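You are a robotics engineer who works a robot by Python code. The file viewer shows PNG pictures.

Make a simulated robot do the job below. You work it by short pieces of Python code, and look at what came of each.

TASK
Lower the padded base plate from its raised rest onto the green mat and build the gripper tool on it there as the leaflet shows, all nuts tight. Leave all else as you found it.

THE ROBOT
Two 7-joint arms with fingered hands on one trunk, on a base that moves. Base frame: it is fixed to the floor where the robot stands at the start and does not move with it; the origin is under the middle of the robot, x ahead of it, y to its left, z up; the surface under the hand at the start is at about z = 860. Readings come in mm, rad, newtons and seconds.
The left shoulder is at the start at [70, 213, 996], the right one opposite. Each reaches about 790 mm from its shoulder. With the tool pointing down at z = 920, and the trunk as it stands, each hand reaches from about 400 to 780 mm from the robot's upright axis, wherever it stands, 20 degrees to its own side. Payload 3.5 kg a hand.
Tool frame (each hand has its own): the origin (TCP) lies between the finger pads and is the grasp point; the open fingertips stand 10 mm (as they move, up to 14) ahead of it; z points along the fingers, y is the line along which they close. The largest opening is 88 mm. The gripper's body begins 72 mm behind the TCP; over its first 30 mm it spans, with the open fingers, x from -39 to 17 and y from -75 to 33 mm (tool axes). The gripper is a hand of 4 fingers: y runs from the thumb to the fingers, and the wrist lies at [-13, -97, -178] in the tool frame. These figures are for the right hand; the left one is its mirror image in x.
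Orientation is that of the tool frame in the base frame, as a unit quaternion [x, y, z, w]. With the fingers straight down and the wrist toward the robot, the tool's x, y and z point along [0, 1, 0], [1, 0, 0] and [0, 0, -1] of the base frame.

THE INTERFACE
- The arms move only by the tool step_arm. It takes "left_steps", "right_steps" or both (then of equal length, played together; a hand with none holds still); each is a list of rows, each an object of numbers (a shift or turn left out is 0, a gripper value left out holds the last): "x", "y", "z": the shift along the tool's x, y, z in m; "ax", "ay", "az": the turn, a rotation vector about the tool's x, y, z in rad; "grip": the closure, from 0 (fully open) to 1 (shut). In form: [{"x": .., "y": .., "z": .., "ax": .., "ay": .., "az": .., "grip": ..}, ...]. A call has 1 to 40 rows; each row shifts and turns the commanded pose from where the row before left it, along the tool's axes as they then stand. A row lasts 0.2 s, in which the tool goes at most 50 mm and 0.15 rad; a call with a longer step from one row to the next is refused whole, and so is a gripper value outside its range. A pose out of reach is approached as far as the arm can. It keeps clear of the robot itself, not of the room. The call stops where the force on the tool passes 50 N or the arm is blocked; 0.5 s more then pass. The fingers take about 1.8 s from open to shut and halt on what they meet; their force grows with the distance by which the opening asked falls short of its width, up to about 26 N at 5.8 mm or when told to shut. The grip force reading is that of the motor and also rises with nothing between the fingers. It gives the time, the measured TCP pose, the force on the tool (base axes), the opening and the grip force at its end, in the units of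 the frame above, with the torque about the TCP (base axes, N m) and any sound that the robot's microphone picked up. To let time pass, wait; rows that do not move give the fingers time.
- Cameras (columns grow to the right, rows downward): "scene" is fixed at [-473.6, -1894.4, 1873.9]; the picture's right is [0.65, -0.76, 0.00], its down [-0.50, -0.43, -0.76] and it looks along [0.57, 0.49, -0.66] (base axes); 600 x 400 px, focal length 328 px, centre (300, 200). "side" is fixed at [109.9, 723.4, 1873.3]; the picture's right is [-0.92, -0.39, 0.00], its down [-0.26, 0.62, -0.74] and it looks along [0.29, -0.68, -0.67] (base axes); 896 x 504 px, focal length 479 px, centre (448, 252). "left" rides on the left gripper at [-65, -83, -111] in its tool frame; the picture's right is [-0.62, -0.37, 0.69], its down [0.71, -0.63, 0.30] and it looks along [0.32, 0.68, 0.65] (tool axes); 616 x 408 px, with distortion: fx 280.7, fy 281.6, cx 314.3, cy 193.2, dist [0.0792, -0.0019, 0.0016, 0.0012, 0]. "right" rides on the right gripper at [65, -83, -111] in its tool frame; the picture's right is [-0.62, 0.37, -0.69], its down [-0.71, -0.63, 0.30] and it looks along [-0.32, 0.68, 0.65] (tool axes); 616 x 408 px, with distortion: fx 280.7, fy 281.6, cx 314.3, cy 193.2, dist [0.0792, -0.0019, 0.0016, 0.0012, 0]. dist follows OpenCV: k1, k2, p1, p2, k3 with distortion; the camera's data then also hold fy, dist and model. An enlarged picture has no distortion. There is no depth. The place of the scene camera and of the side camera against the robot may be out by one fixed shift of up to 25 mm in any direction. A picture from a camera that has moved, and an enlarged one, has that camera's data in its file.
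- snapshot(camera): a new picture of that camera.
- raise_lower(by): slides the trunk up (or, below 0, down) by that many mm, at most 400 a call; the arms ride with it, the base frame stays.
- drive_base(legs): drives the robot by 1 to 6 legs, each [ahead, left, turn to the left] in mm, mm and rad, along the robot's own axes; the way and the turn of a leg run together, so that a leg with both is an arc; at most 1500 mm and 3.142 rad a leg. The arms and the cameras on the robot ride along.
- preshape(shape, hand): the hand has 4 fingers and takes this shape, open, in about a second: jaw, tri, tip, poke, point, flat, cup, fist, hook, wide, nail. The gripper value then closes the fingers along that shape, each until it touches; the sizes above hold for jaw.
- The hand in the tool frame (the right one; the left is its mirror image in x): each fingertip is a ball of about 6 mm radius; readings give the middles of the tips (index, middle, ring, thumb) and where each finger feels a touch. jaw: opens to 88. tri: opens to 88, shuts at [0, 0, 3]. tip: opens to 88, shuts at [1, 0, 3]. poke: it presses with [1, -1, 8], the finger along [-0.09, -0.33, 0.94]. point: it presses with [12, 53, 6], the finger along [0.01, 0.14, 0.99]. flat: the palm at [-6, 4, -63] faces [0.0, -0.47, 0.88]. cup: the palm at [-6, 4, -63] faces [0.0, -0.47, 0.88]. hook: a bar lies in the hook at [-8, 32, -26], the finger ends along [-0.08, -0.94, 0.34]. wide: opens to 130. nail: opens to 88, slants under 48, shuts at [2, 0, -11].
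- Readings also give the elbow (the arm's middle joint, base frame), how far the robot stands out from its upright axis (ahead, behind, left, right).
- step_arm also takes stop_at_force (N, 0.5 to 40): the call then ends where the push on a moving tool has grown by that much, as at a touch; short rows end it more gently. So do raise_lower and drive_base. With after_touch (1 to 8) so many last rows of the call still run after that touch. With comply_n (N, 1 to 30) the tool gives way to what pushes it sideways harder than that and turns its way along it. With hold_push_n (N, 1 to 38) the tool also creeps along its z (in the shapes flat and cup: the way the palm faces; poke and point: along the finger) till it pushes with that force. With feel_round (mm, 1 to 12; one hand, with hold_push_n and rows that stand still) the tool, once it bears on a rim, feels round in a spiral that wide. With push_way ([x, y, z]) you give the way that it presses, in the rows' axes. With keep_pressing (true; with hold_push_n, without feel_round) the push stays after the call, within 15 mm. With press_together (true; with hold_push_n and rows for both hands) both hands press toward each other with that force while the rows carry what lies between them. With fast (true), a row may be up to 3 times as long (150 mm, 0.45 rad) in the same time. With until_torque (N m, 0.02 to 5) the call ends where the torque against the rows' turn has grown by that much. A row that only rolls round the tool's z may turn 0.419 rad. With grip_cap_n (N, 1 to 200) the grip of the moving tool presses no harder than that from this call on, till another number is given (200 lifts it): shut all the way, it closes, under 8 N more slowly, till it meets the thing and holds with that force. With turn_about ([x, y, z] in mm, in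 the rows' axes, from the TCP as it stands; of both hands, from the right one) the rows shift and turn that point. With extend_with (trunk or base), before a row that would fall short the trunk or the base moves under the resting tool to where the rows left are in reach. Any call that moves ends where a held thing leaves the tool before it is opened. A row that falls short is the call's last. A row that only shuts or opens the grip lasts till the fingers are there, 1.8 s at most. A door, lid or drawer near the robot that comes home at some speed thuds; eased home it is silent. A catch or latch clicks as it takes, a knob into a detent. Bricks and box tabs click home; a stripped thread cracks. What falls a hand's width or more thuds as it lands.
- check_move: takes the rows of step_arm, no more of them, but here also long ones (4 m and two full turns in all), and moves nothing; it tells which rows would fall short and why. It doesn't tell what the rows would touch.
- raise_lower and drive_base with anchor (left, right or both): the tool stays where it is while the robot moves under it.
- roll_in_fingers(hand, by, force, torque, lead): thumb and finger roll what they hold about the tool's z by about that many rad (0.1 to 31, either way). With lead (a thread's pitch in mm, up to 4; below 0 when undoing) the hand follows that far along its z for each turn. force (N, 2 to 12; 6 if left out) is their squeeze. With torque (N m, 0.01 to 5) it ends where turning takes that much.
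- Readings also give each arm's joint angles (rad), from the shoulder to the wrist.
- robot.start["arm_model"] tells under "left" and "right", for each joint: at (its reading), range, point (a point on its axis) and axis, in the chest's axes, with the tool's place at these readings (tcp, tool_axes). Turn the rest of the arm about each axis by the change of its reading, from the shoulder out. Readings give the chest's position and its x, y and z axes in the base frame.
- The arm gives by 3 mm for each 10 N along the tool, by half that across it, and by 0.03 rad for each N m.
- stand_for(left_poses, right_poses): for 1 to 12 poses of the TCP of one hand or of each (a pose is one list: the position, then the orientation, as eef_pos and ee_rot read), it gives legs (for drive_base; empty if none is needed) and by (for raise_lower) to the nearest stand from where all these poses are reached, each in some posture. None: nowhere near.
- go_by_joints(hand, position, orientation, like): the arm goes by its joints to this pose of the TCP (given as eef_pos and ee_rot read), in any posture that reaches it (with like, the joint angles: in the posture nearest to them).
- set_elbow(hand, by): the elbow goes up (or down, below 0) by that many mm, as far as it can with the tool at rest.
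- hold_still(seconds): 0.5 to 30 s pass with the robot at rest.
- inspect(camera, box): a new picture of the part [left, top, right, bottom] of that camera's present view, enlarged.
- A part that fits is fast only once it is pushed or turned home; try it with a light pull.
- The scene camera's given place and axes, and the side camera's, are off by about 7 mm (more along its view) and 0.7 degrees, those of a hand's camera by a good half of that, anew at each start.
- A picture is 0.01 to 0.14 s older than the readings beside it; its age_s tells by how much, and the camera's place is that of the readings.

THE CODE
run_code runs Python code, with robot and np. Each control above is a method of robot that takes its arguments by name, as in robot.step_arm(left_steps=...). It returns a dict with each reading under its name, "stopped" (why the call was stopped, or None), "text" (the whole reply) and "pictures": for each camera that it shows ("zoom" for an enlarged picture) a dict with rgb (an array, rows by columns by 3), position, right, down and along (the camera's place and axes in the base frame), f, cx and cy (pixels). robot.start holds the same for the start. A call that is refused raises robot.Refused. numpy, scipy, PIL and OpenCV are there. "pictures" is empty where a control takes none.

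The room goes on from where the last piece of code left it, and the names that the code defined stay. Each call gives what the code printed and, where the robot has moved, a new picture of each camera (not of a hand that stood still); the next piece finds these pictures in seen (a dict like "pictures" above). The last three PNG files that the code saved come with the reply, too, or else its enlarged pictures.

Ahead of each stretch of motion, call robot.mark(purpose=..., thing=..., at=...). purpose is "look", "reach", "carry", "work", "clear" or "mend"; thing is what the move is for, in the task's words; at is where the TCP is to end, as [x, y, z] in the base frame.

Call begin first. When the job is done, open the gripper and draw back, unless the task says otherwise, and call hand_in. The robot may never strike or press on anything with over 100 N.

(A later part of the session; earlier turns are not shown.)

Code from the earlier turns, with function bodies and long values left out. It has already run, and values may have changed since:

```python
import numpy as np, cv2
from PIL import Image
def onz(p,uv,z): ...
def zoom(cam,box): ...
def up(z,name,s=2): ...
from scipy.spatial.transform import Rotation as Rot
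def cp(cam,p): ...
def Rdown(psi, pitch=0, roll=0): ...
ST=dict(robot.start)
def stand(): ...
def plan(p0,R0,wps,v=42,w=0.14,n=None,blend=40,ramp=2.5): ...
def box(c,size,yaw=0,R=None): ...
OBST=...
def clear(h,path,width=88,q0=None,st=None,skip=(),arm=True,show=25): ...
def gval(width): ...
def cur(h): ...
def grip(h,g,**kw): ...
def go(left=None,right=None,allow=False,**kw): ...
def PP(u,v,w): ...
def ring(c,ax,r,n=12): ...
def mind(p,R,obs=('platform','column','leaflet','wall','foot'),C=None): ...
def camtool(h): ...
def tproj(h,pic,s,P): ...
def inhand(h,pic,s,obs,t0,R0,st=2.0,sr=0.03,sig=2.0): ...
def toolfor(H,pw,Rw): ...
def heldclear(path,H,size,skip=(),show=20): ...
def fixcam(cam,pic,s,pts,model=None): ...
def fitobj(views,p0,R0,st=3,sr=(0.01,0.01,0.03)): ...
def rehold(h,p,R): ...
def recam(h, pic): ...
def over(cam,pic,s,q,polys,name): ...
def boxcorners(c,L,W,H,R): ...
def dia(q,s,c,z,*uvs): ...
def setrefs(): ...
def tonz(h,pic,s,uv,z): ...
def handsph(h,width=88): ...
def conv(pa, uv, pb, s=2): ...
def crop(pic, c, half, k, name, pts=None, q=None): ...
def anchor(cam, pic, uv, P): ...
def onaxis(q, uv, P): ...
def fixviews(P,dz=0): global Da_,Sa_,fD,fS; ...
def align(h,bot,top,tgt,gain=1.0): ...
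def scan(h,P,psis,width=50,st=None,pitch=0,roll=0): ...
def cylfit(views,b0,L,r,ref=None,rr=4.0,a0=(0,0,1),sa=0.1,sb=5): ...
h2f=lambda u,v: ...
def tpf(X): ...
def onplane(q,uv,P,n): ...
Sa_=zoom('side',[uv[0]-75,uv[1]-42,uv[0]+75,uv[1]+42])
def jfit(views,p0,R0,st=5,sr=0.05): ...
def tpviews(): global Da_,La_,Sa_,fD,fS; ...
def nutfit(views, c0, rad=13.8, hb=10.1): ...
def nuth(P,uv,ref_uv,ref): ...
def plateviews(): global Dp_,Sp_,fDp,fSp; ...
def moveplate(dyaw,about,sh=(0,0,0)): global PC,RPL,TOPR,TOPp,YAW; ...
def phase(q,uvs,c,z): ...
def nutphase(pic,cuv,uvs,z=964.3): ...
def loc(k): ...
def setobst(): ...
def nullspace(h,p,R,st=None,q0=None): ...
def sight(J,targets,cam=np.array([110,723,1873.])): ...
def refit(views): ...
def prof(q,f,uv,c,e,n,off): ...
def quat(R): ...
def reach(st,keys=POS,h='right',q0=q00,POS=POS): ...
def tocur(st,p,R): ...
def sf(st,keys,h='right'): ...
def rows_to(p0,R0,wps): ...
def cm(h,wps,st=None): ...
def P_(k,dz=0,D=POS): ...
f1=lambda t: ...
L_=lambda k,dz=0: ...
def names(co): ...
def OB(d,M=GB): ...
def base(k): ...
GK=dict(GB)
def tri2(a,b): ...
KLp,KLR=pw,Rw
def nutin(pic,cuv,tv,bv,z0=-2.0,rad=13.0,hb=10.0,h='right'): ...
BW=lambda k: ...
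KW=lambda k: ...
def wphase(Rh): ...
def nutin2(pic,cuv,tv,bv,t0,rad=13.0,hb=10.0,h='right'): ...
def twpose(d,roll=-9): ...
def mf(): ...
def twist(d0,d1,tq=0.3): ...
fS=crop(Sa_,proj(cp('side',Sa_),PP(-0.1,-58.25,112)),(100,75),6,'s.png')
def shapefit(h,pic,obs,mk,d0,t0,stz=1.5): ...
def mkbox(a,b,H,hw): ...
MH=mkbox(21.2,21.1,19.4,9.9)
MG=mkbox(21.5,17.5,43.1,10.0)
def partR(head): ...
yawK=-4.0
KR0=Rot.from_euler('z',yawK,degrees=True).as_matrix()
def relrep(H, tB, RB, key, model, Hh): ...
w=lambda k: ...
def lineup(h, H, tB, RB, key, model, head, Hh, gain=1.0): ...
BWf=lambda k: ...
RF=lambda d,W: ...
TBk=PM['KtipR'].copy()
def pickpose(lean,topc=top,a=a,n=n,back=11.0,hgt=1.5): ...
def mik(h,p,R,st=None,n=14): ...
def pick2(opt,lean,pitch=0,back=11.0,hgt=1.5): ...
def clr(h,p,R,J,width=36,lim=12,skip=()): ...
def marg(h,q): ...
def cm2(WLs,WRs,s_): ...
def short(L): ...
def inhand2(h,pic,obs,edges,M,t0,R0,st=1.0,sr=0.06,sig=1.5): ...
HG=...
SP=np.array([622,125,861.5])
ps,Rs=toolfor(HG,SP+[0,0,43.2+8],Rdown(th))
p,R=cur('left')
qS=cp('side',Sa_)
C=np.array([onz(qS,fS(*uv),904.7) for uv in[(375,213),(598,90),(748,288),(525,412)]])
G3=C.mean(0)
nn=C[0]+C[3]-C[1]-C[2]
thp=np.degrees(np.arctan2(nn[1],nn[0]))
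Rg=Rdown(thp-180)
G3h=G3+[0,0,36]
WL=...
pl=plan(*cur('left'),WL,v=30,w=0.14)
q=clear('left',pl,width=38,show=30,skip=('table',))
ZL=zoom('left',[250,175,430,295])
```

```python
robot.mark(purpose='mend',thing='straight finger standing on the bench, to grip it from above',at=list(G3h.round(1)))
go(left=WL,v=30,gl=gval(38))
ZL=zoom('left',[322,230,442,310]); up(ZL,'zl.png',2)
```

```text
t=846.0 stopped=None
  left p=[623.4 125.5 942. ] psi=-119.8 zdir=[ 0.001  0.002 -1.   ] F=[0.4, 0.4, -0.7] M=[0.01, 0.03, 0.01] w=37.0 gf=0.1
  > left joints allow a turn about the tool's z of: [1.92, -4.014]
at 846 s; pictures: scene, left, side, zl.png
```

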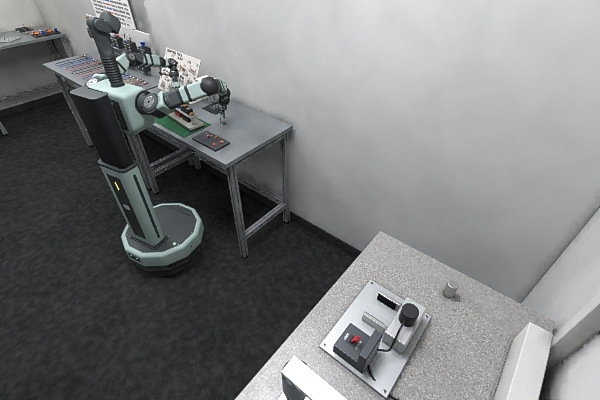

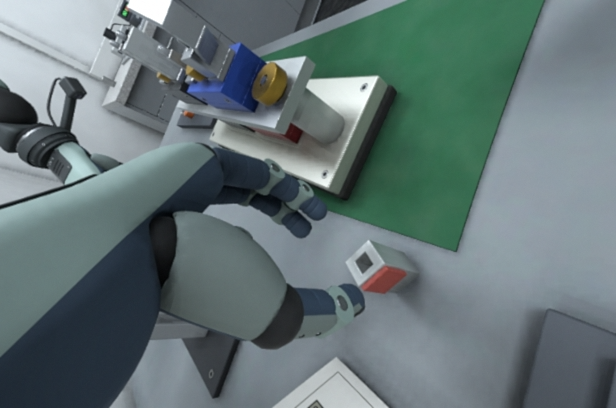

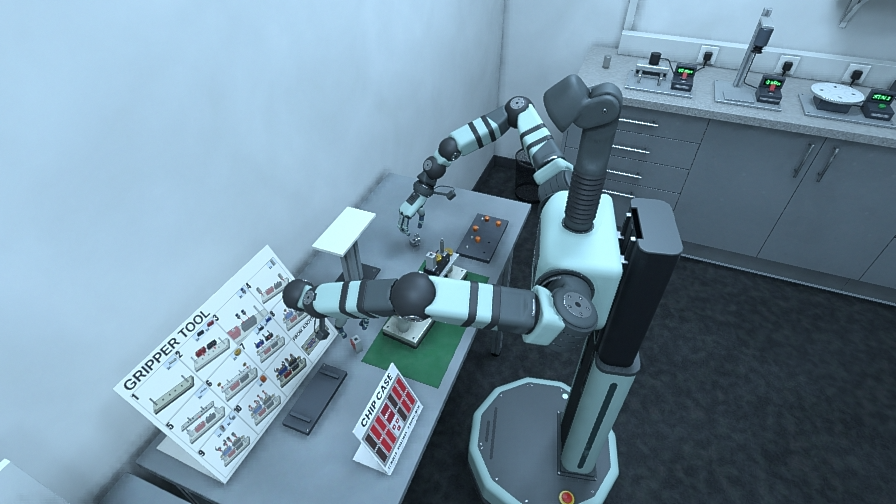

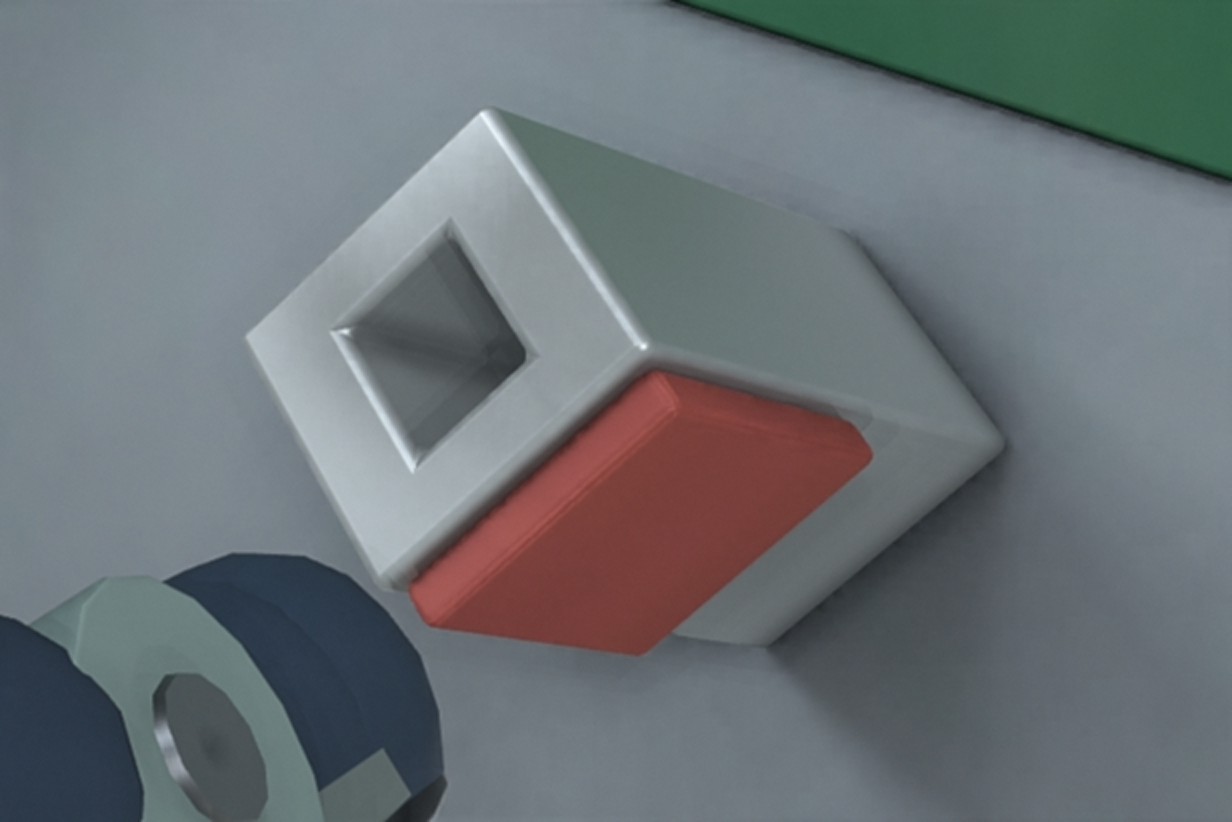

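```python
tG,RG=inhand2('left',ZL,{'tmp':(489,104),'tmm':(648,348),'tpp':(243,338),'tpm':(383,586),'bmp':(846,228),'bmm':(1009,443),'bpm':(768,649),'hmp':(450,217),'hpp':(330,331),'hpm':(412,473),'hmm':(540,356)},[],MG,np.array([0,0,36.5]),np.eye(3),st=2,sr=0.015)
p,R=cur('left'); G3=p+R@tG; psg=np.degrees(np.arctan2((R@RG)[1,1],(R@RG)[0,1])); print(G3,psg)
Rg=Rdown(psg); pl_=G3+Rg@np.array([0,-1.2,6.5])
robot.mark(purpose='mend',thing='straight finger standing on the bench, to grip it from above',at=list(pl_.round(1)))
go(left=[(pl_+[0,0,25],Rg,10),(pl_,Rg)],gl=gval(33),v=8,stop_at_force=4)
ZL=zoom('left',[250,190,410,297]); up(ZL,'zl.png',2)
ZR=zoom('right',[195,212,315,292]); up(ZR,'zr.png',2)
```

```text
inhand t [ 1.3  0.3 36.7] rot [ 0.2 -0.3 -0.1] res px [-3. -0.  1. -2. -2.  2. -4.  3.  2.  2.  0.  0. -2. -2.  0.  1.  4. -2.
  4. -3. -1.  2.]
[622.84180631 123.76453296 903.99878659] -119.64383644729806
t=848.4 stopped=None
  left p=[623.8 124.6 897.7] psi=-119.7 zdir=[ 0.001  0.002 -1.   ] F=[0.7, 0.4, 0.6] M=[0.0, 0.0, -0.03] w=34.5 gf=0.0
  > left joints allow a turn about the tool's z of: [1.92, -4.014]
at 848 s; pictures: scene, left, side, zl.png, zr.png
```

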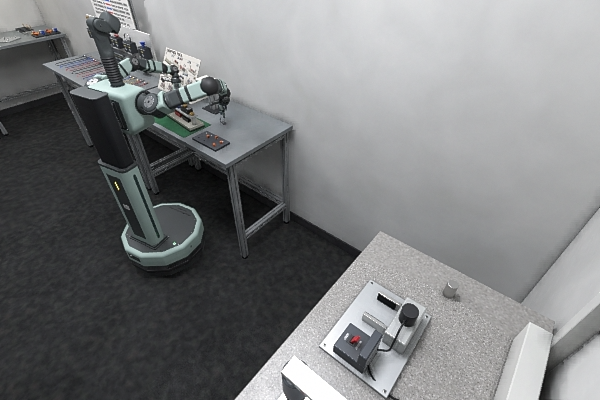

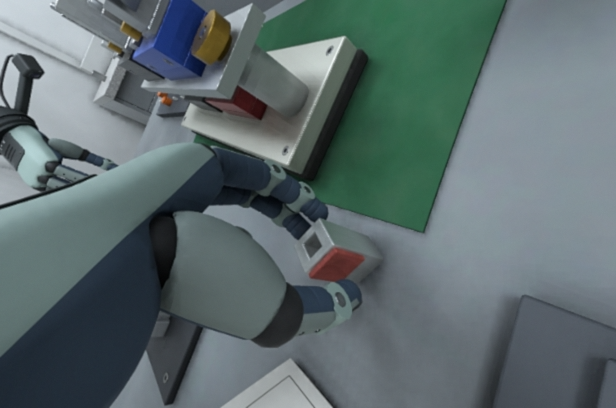

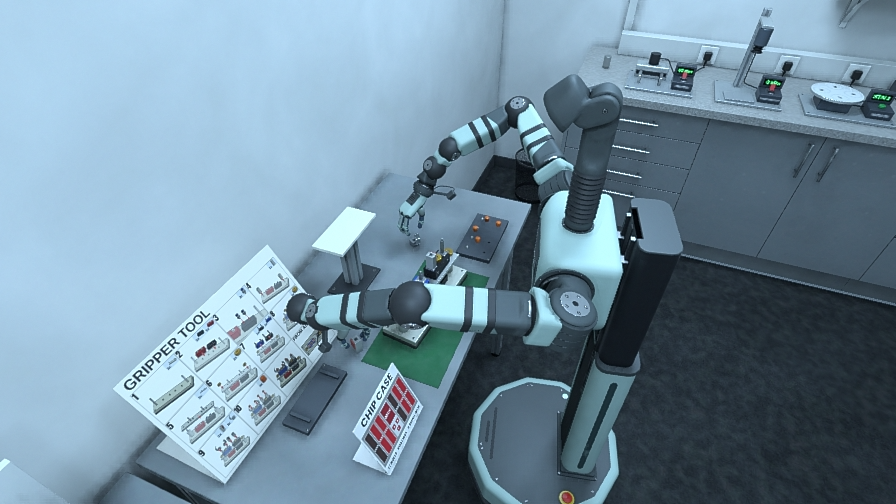

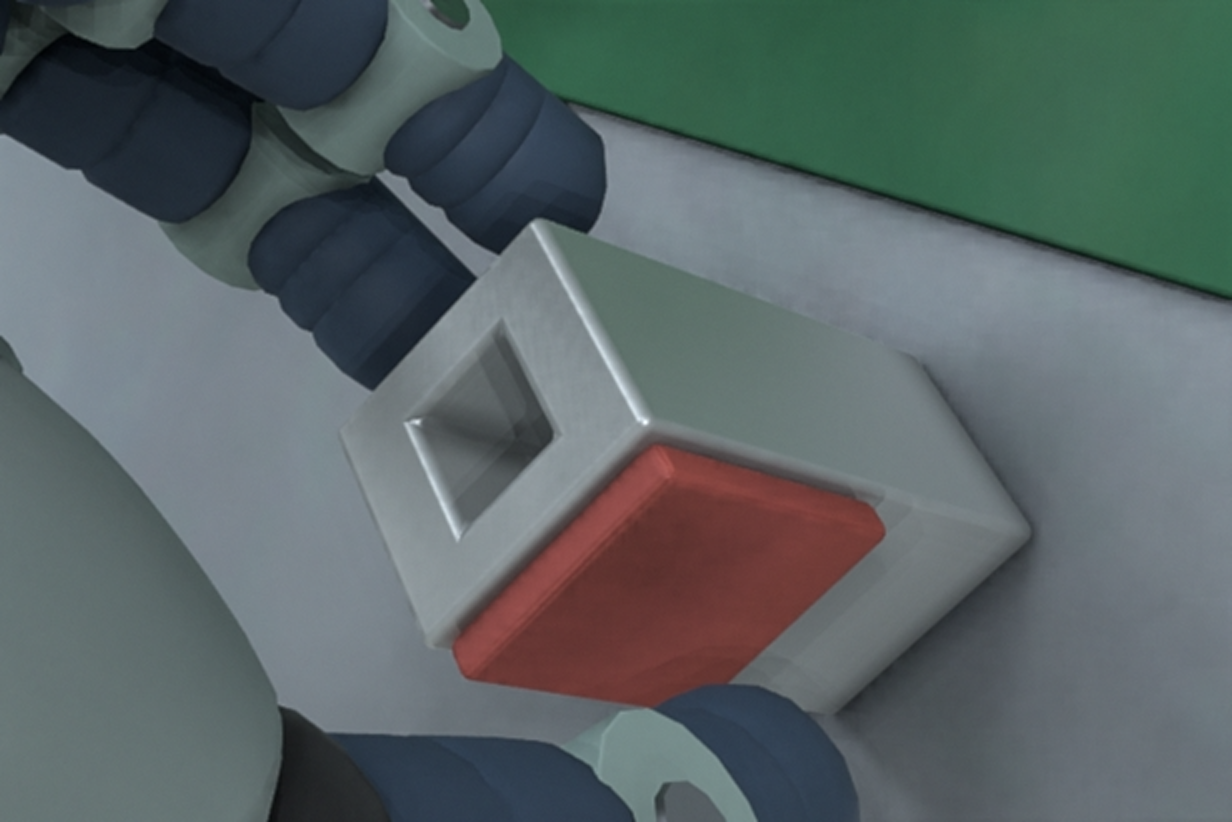

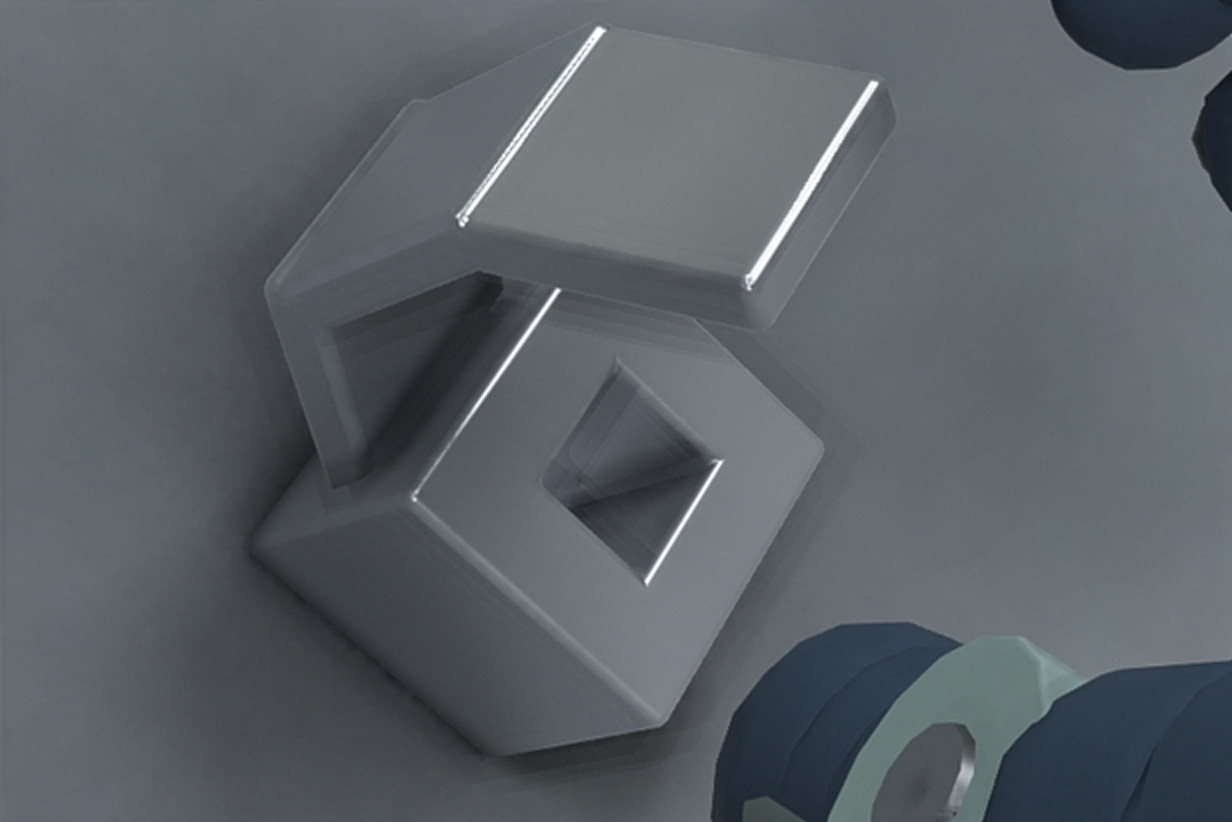

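```python
tG,RG=inhand2('left',ZL,{'tmp':(538,215),'tmm':(649,423),'tpp':(337,432),'tpm':(428,648),'bmp':(915,356),'bmm':(1036,530),'hmp':(502,317),'hpp':(403,421),'hpm':(458,544),'hmm':(563,436)},[],MG,np.array([0,1.2,-6.5]),np.eye(3),st=1.5,sr=0.015)
tH,RH=inhand2('right',ZR,{'tpm':(411,500),'tmm':(660,728),'tmp':(827,445),'bpm':(247,546),'bmm':(494,760),'hpm':(533,482),'hpp':(617,356),'hmp':(724,459),'hmm':(646,588),'kneeM':(461,223),'tipM':(748,286)},[],MH,np.array([0,0,44.]),np.eye(3),st=2,sr=0.015)
assert abs(tG[0])<1.3
grip('left',gval(11),grip_cap_n=9)
p,R=cur('left')
robot.mark(purpose='carry',thing='second straight finger to the right post of the black gripper block',at=list(PP(0.3,-89.3,190).round(1)))
go(left=[(p+[0,0,10],R,4),(p+[0,0,30],R)],v=12)
ZL=zoom('left',[250,190,410,297]); up(ZL,'zl.png',2)
```

```text
inhand t [-0.2  1.5 -7.8] rot [ 0.1 -0.3  0. ] res px [-2.  1.  0. -1. -1.  2. -3.  0. -0. -3.  0.  3. -0.  1.  3. -1.  3. -3.
 -0.  1.]
inhand t [ 0.8 -0.3 42.7] rot [ 0.3 -0.3 -0. ] res px [-2. -1.  4. -3.  0.  3.  1.  1. -2. -3. -2.  2. -1.  0.  2.  1.  0.  1.
 -0. -1.  0.  0.]
t=849.7 stopped=None
  left p=[624.  124.7 897.7] psi=-119.7 zdir=[ 0.001  0.004 -1.   ] F=[-0.2, 0.9, -0.9] M=[-0.02, 0.0, -0.03] w=18.7 gf=8.7
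  > left_mean force: [-0.32, -0.12, 0.07]
  > left_touch: [[-8.2, 10.1, 2.9], [7.1, 10.1, 3.1], -, [0.3, -11.2, 2.4]]
  > right_mean force: [0.27, 0.28, -0.11]
  > left joints allow a turn about the tool's z of: [1.92, -4.014]
  tips [[-6.5, 13.8, 3.0], [6.8, 13.2, 2.5], [20.8, -5.7, -49.2], [0.0, -14.4, 2.1]]
t=851.0 stopped=None
  left p=[624.8 125.2 926.8] psi=-119.7 zdir=[ 0.001  0.004 -1.   ] F=[0.2, 0.3, -0.8] M=[-0.03, 0.01, 0.02] w=18.6 gf=8.9
  > left_touch: [[-6.9, 10.3, 3.0], [7.6, 10.9, 2.5], -, [0.1, -11.6, 1.3]]
  > left joints allow a turn about the tool's z of: [1.92, -4.014]
at 851 s; pictures: scene, left, side, zl.png
```

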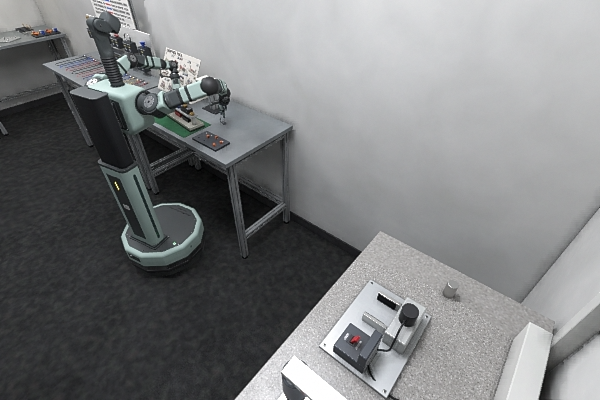

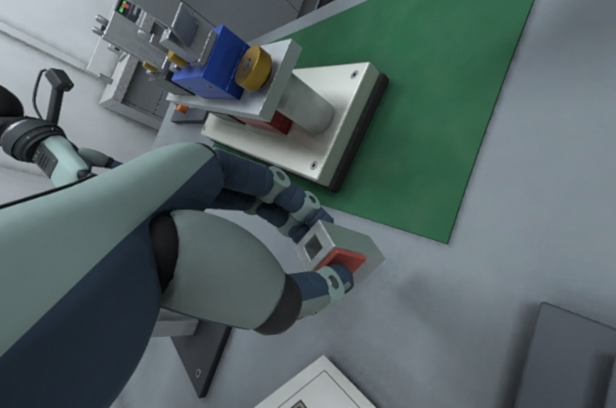

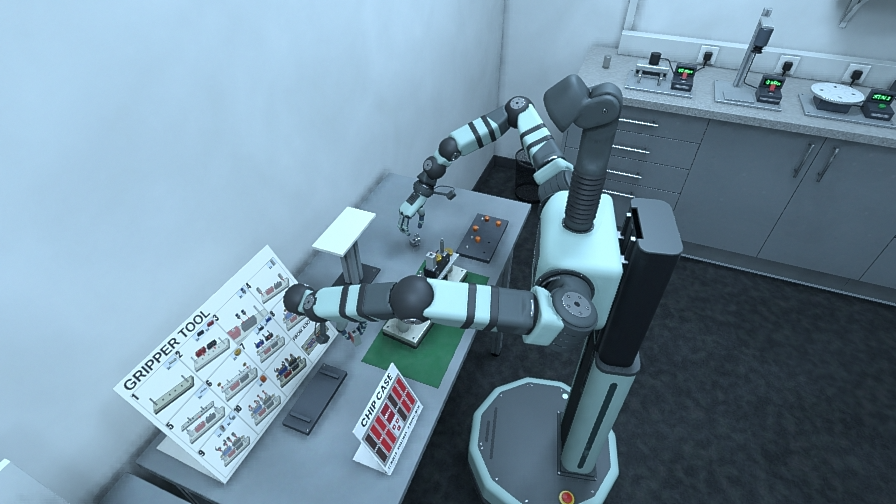

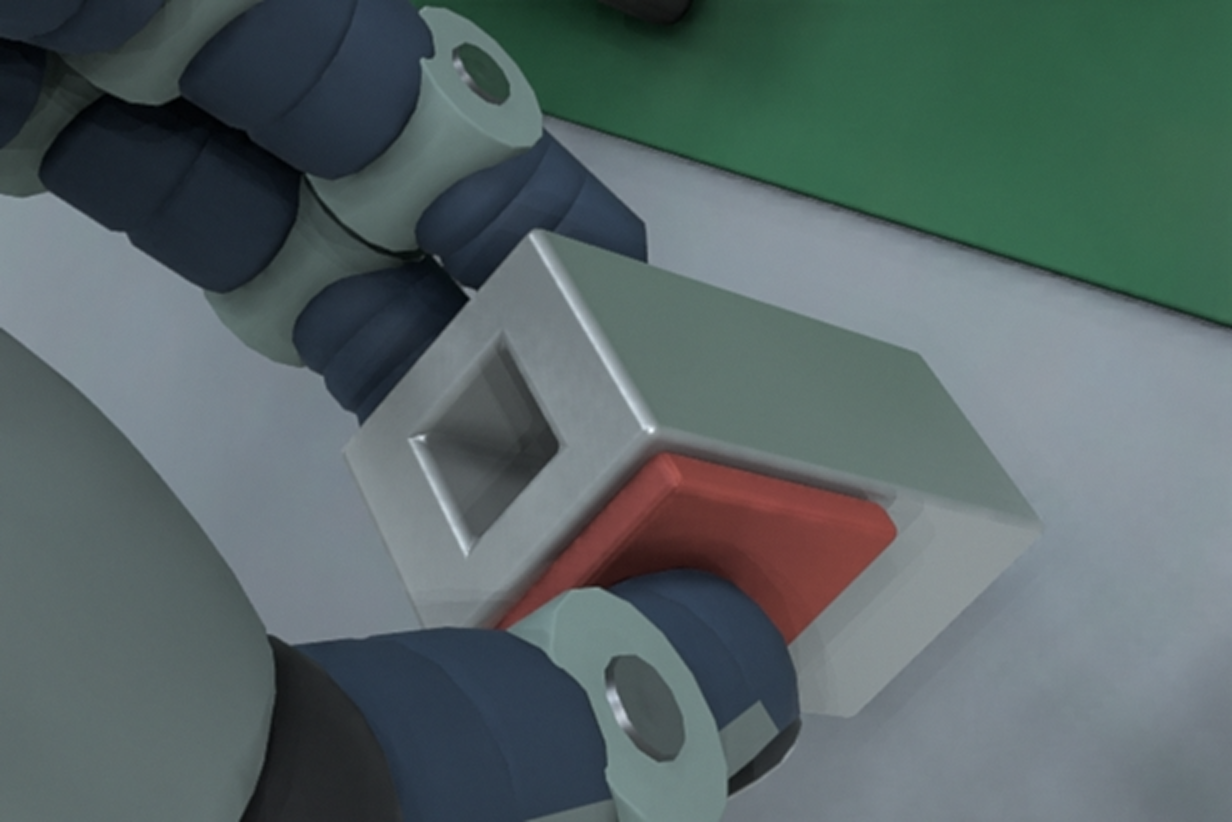

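```python
HG=inhand2('left',ZL,{'tmp':(536,227),'tmm':(654,431),'tpp':(340,455),'bmp':(921,351),'bmm':(1047,531),'bpm':(850,719),'hmp':(504,330),'hpp':(408,438),'hpm':(467,559),'hmm':(568,446)},[],MG,tG,RG,st=1,sr=0.05)
OBST.pop('g3',None)
pB2,RB2=toolfor(HG,TBk+[0,0,43.2+8],Rdown(yawK-90)); p,R=cur('left')
WL=[(p+[-5,-10,150],R,50),(np.array([580,-40,1105.]),Rdown(-100),60),(pB2+[8,25,12],RB2,15),(pB2,RB2)]
pR,RR=cur('right'); H1=pR+RR@tH; ps1=np.degrees(np.arctan2((RR@RH)[1,1],(RR@RH)[0,1])); RH1=Rdown(ps1); pr_=H1+RH1@np.array([0,0.3,4.0]); print(H1,ps1)
WR=[(pr_+[0,0,30],RH1,5),(pr_,RH1)]
pl=plan(*cur('left'),WL,v=28); q=clear('left',pl+plan(pB2,RB2,[(pB2-[0,0,62],RB2)],v=20),width=22,show=25); print(len(pl))
heldclear(pl,(HG[0]+HG[1]@[0,0,43.1],HG[1]@np.diag([1,-1,-1.])),(24,24,43),show=30)
print(short(cm2([w[:2] for w in WL]+[(pB2-[0,0,62],RB2)],[(pr_,RH1)],stand())))
robot.mark(purpose='carry',thing='second straight finger to the right post of the black gripper block (right hand reaches for the second hook finger)',at=list(pB2.round(1)))
go(left=WL,right=WR,v=28,gr=gval(33))
ZL=zoom('left',[270,180,510,340])
fixviews(TBk,8); up(ZL,'zl.png',2)
```

```text
inhand t [-0.2  0.2 -8.1] rot [-0.5 -1.1 -1.4] res px [-2. -0.  0.  0. -1. -3. -1.  2.  1. -1.  1.  1. -1.  1.  2. -1.  2. -1.
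 -0.  3.]
[ 668.01785094 -296.46134922  881.73487394] 61.62487200377159
left ikerr 0.3 {'studR': (19, 'tip', 23), 'KtipR': (6, 'tip', 21), 'nutK': (15, 'tip', 23), 'sA': (20, 'thumb', 23)}
18
held {'KtipL': (22, 14), 'KtipR': (8, 17)}
OK
t=855.1 stopped=None
  left p=[ 514.5 -174.4 1079.1] psi=-95.7 zdir=[ 0.026  0.009 -1.   ] F=[-0.7, -0.1, -0.6] M=[0.0, -0.02, -0.03] w=18.5 gf=8.8
  right p=[ 667.6 -298.6  878. ] psi=61.6 zdir=[-0.003  0.011 -1.   ] F=[0.1, 0.0, -0.2] M=[0.0, -0.02, 0.02] w=32.4 gf=0.0
  > left_touch: [[-8.4, 10.0, 3.0], [6.7, 10.2, 2.8], -, [1.3, -10.9, 1.9]]
  > left joints allow a turn about the tool's z of: [1.222, -1.92]
  > right joints allow a turn about the tool's z of: [1.396, -2.793]
at 855 s; pictures: scene, right, left, side, s.png, d.png, zl.png
```

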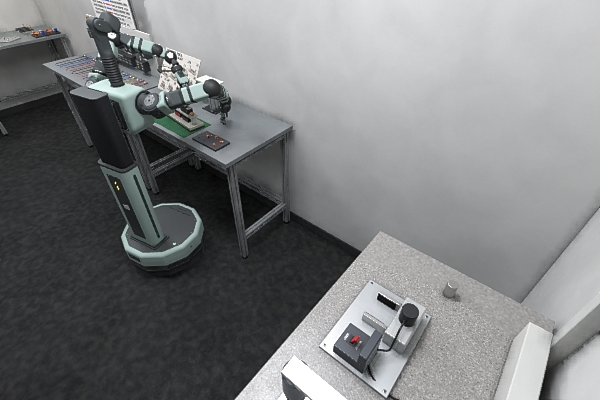

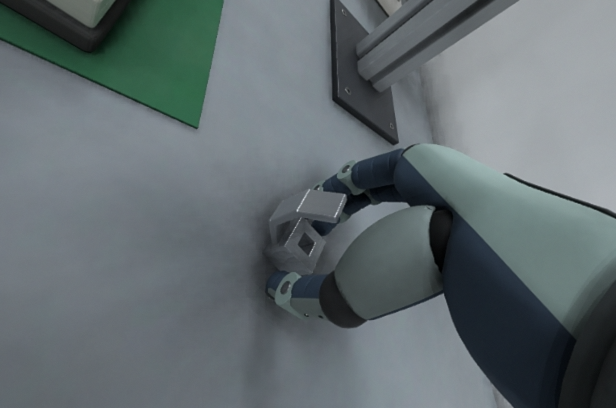

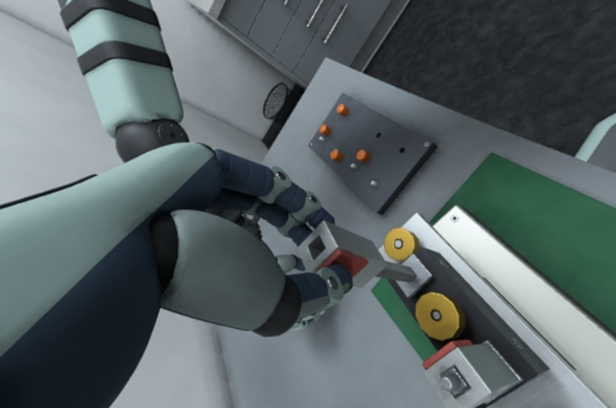

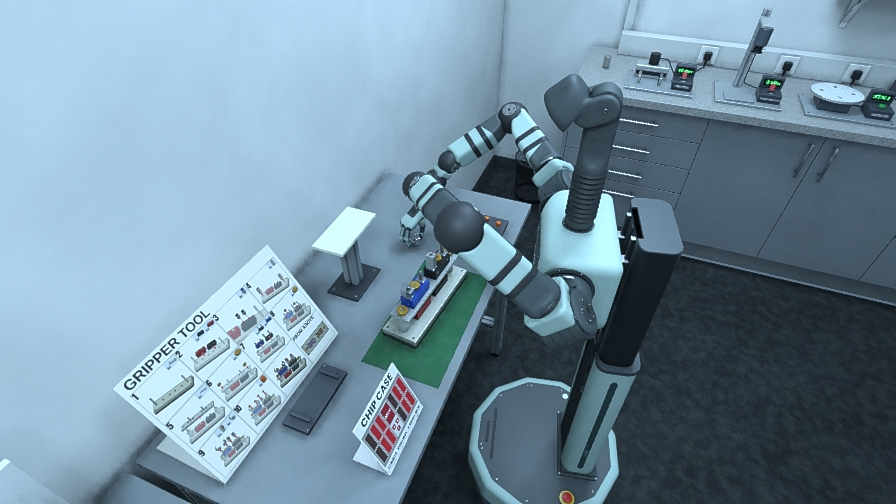

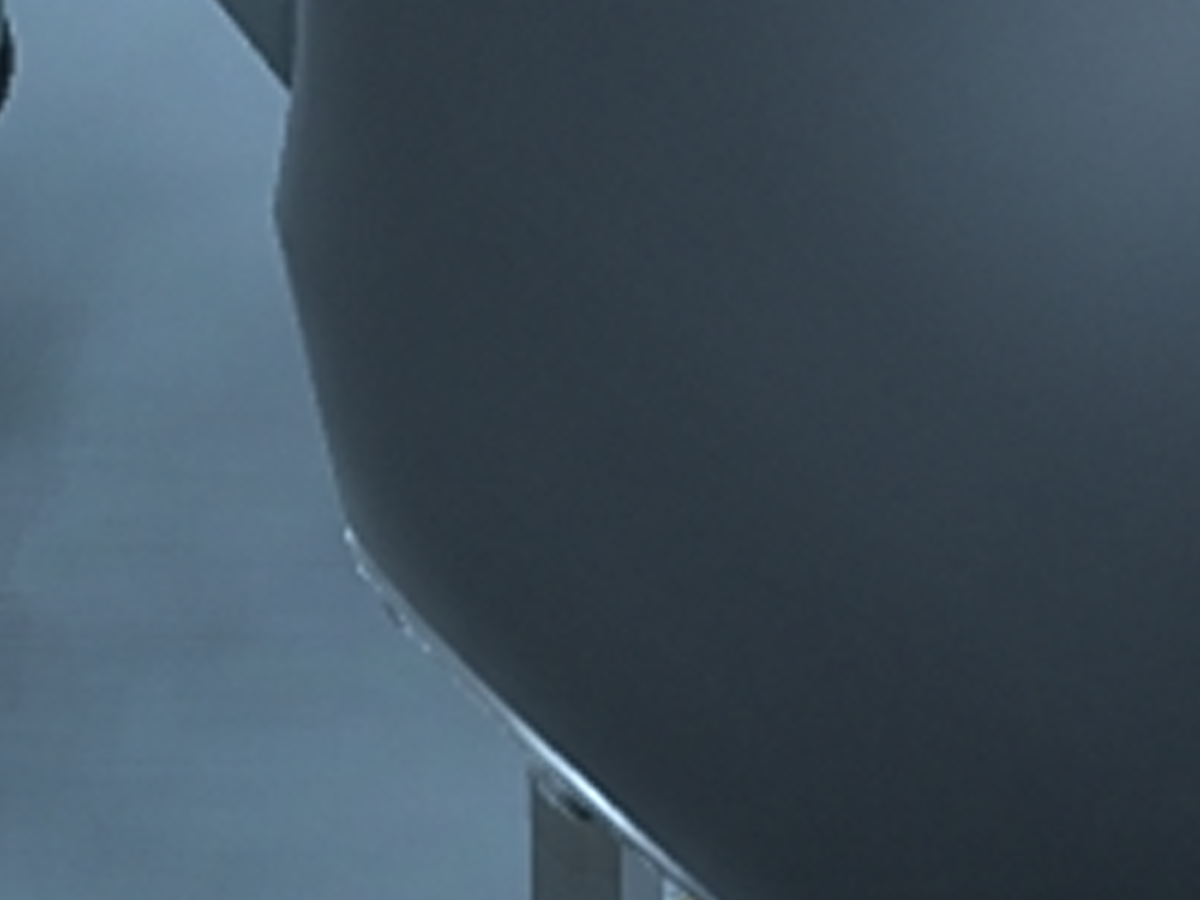

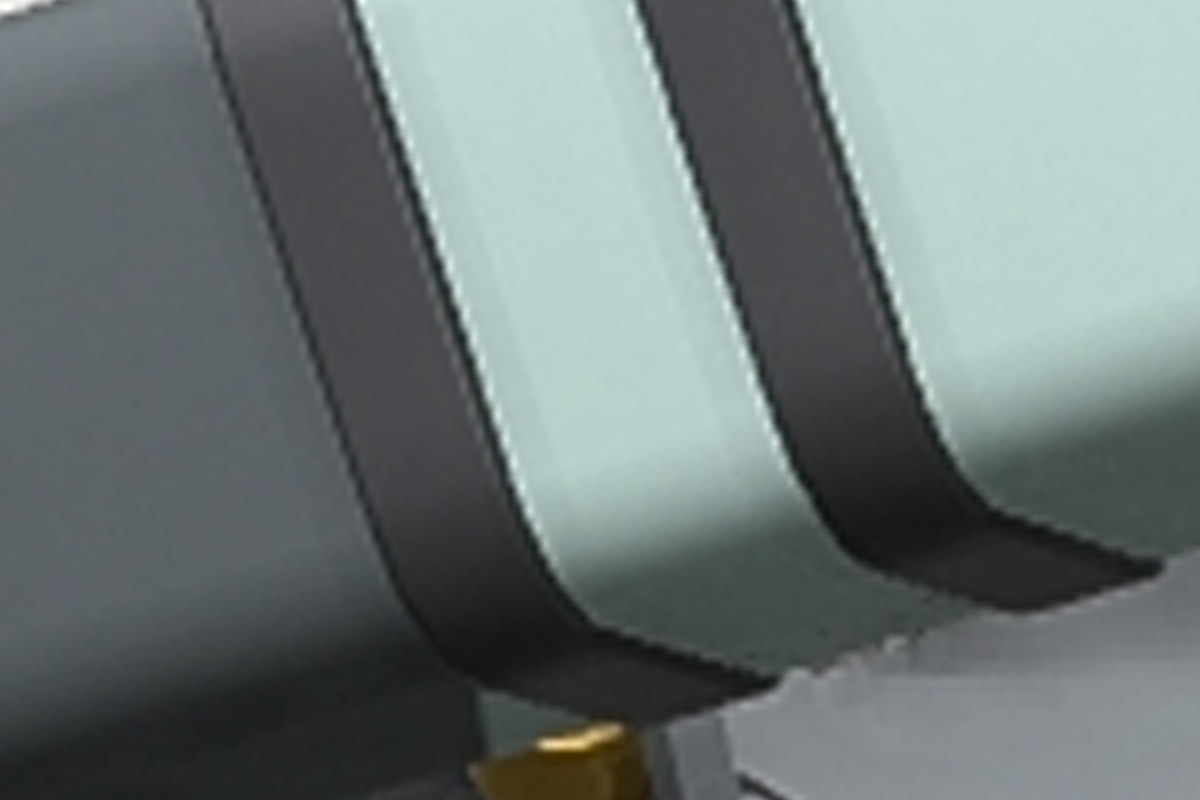

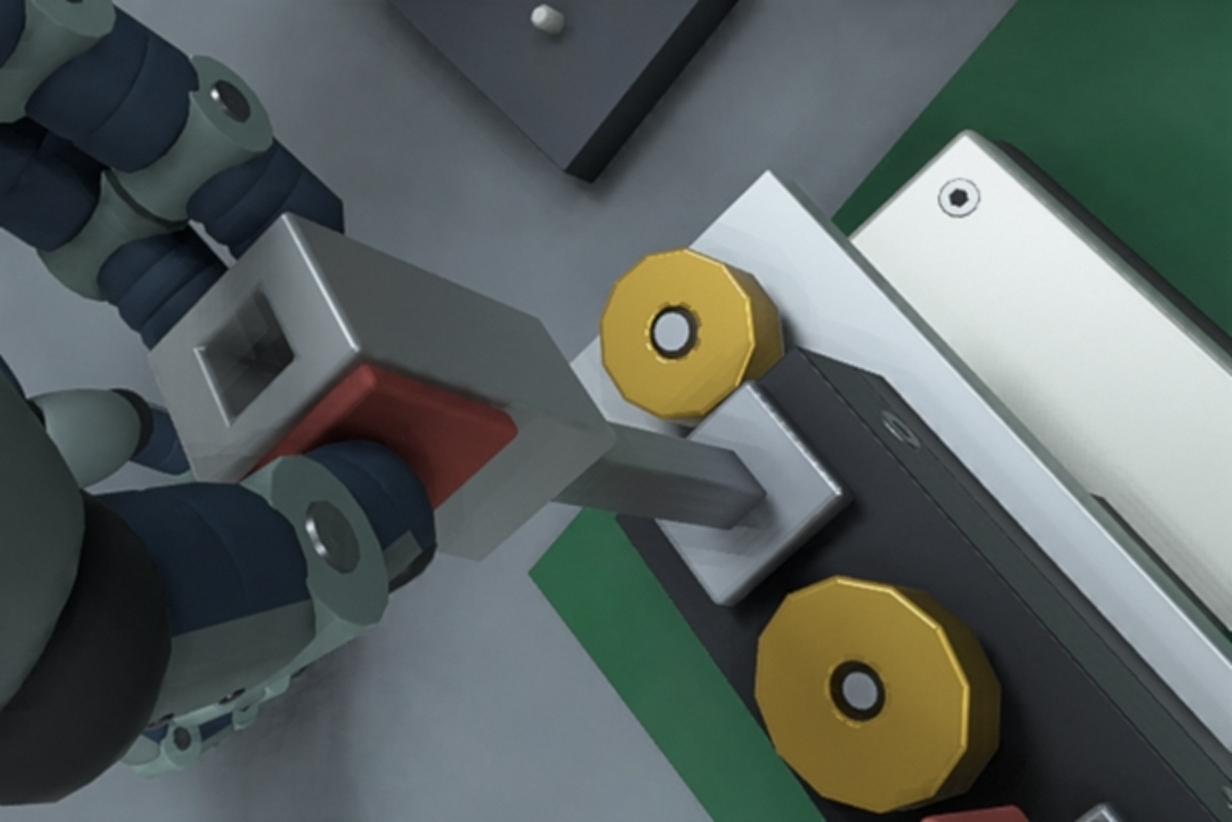

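```python
ZL2=zoom('left',[300,200,612,408]); up(ZL2,'zl2.png',2)
ZR=zoom('right',[220,185,380,292]); up(ZR,'zr.png',2)
```

```text
at 855 s; pictures: zl2.png, zr.png
```

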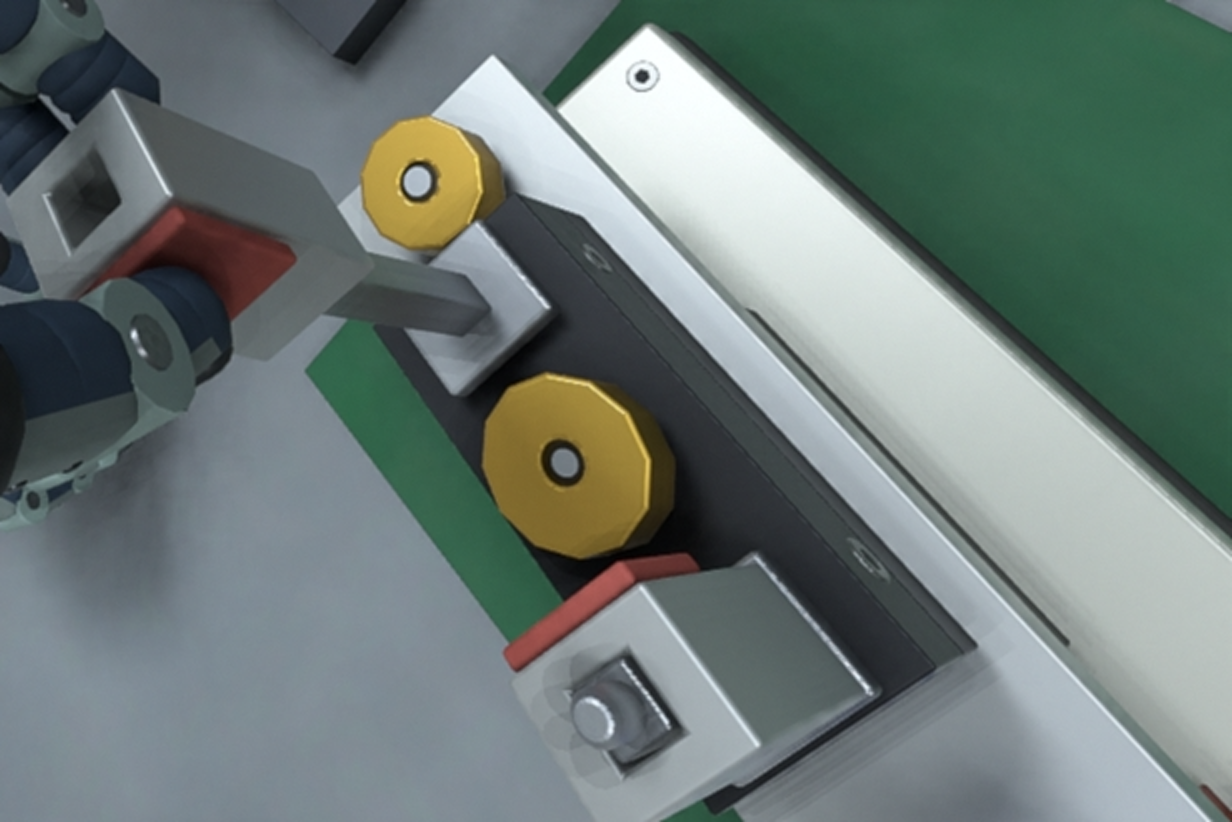

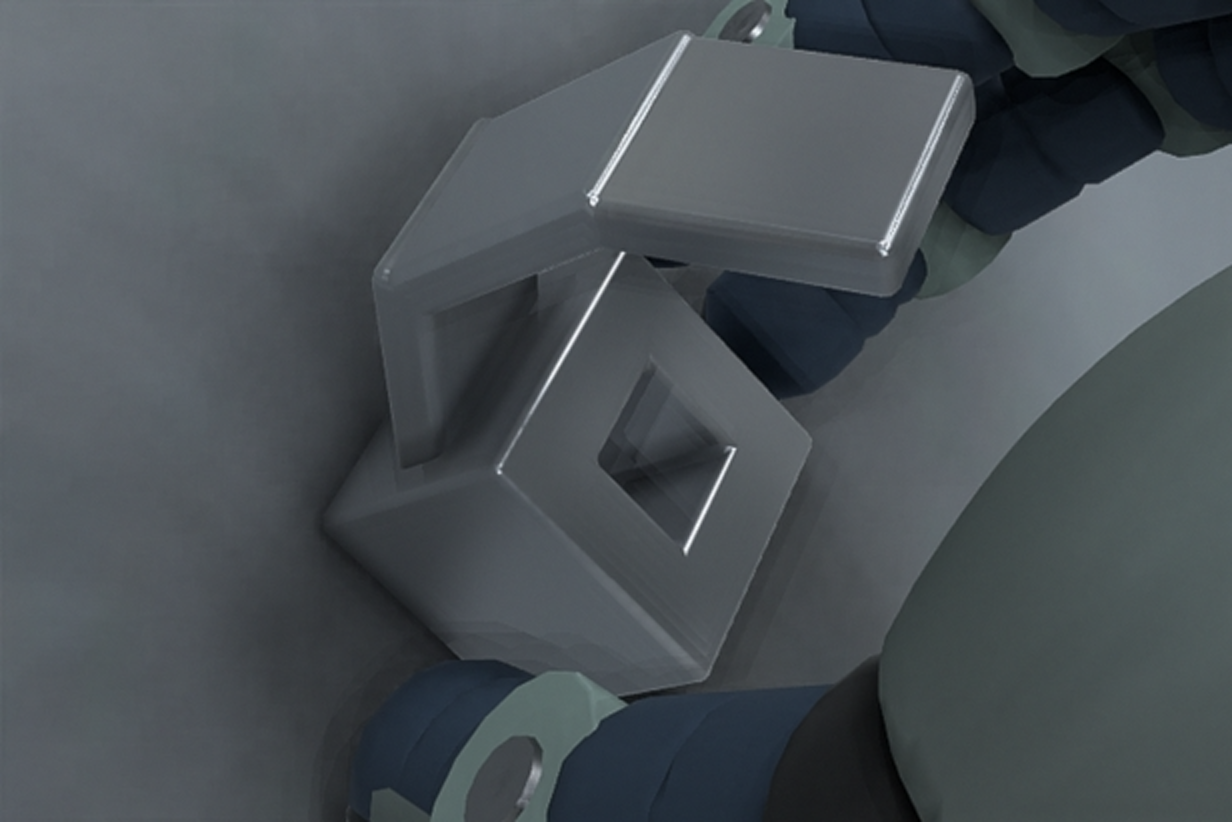

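```python
p,R=cur('left')
tK,RK=inhand('left',ZL2,2,OB({'tNR':(515,192),'bNR':(583,217),'tNL':(936,668),'bNL':(979,647),'tFL':(716,815),'scrL':(868,559),'nut':(563,463),'tipL':(594,718)},GK),R.T@(KLp-p),R.T@KR0,st=3,sr=0.012,sig=1.5)
HG=inhand2('left',ZL,{'tmp':(285,211),'tmm':(361,351),'tpp':(146,351),'bmp':(540,317),'bmm':(617,436),'bpm':(480,563),'hmp':(261,283),'hpp':(193,346),'hpm':(229,426),'hmm':(299,358)},[],MG,HG[0],HG[1],st=0.7,sr=0.04)
relrep(HG,tK,RK,'tipR',GK,43.1)
print('block by EST',(p+R@tK-KLp).round(1),np.degrees(Rot.from_matrix(R@RK).as_rotvec()).round(2))
im=cv2.resize(ZL['rgb'],None,fx=2,fy=2,interpolation=cv2.INTER_CUBIC)
for su,sv in((-1,-1),(-1,1),(1,1)):
    A,B=tproj('left',ZL,2,np.array([[su*3.5,-31.1+sv*3.5,4.5],[su*3.5,-31.1+sv*3.5,48]])@RK.T+tK); cv2.line(im,tuple(np.round(A).astype(int)),tuple(np.round(B).astype(int)),(255,255,0),1)
for k in MG:
    cv2.circle(im,tuple(np.round(tproj('left',ZL,2,HG[0]+HG[1]@MG[k])[0]).astype(int)),2,(255,0,255),-1)
Image.fromarray(im).save('zl.png')
tH,RH=inhand2('right',ZR,{'tpm':(498,472),'tmm':(706,682),'tmp':(815,441),'bpm':(319,523),'hpp':(651,353),'hmp':(738,446),'hmm':(686,559),'kneeM':(593,201),'tipM':(883,251)},[],MH,np.array([0,0,-4.]),np.eye(3),st=2,sr=0.015)
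```

```text
inhand t [ -0.6 -31.2  97.8] rot [ 0.2 -0.2 -0.6] res px [-0. -0. -0. -1.  1. -1.  1. -1. -3.  1. -1.  0.  3.  2. -0. -0.]
inhand t [-0.6  0.3 -6.1] rot [2.5 2.2 1.8] res px [ 1. -1. -2. -1. -1.  4. -1. -1.  2.  3. -2. -2. -0. -5.  1.  0. -0.  3.
  1.  1.]
bottom [-1.9   0.96  4.32] top [-3.79 -0.68 47.35] part y heading -92.36 axis [-0.044 -0.038  0.998]
block by EST [2.4 0.7 1.9] [ 0.22  0.17 -3.35]
inhand t [ 0.4  0.1 -3. ] rot [ 0.4 -0.2  0.1] res px [-1. -1.  1. -2. -0.  0.  1.  0. -2.  0.  1.  2. -0. -0. -2. -0.  2.  1.]
at 855 s; pictures: zl.png
```

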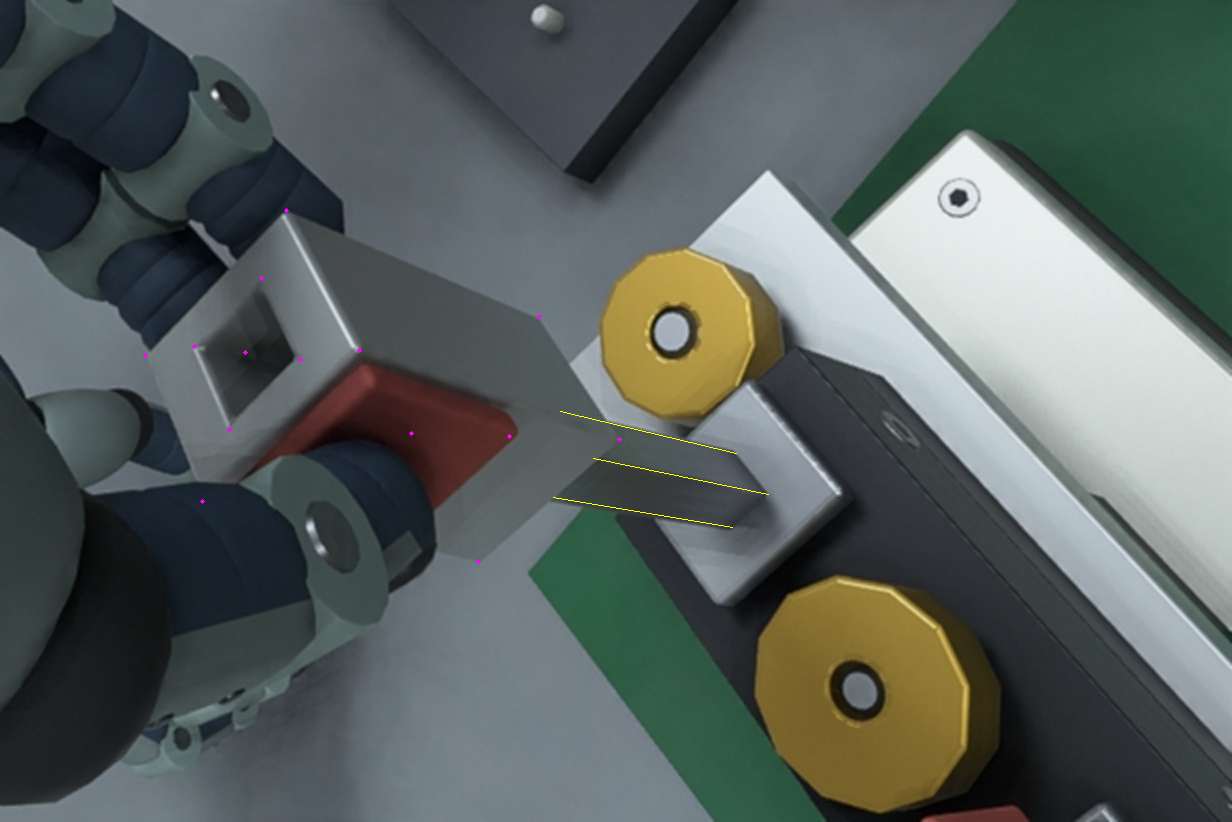

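```python
ZL=zoom('left',[250,190,410,297]); up(ZL,'zl.png',2)
```

```text
at 855 s; pictures: zl.png
```

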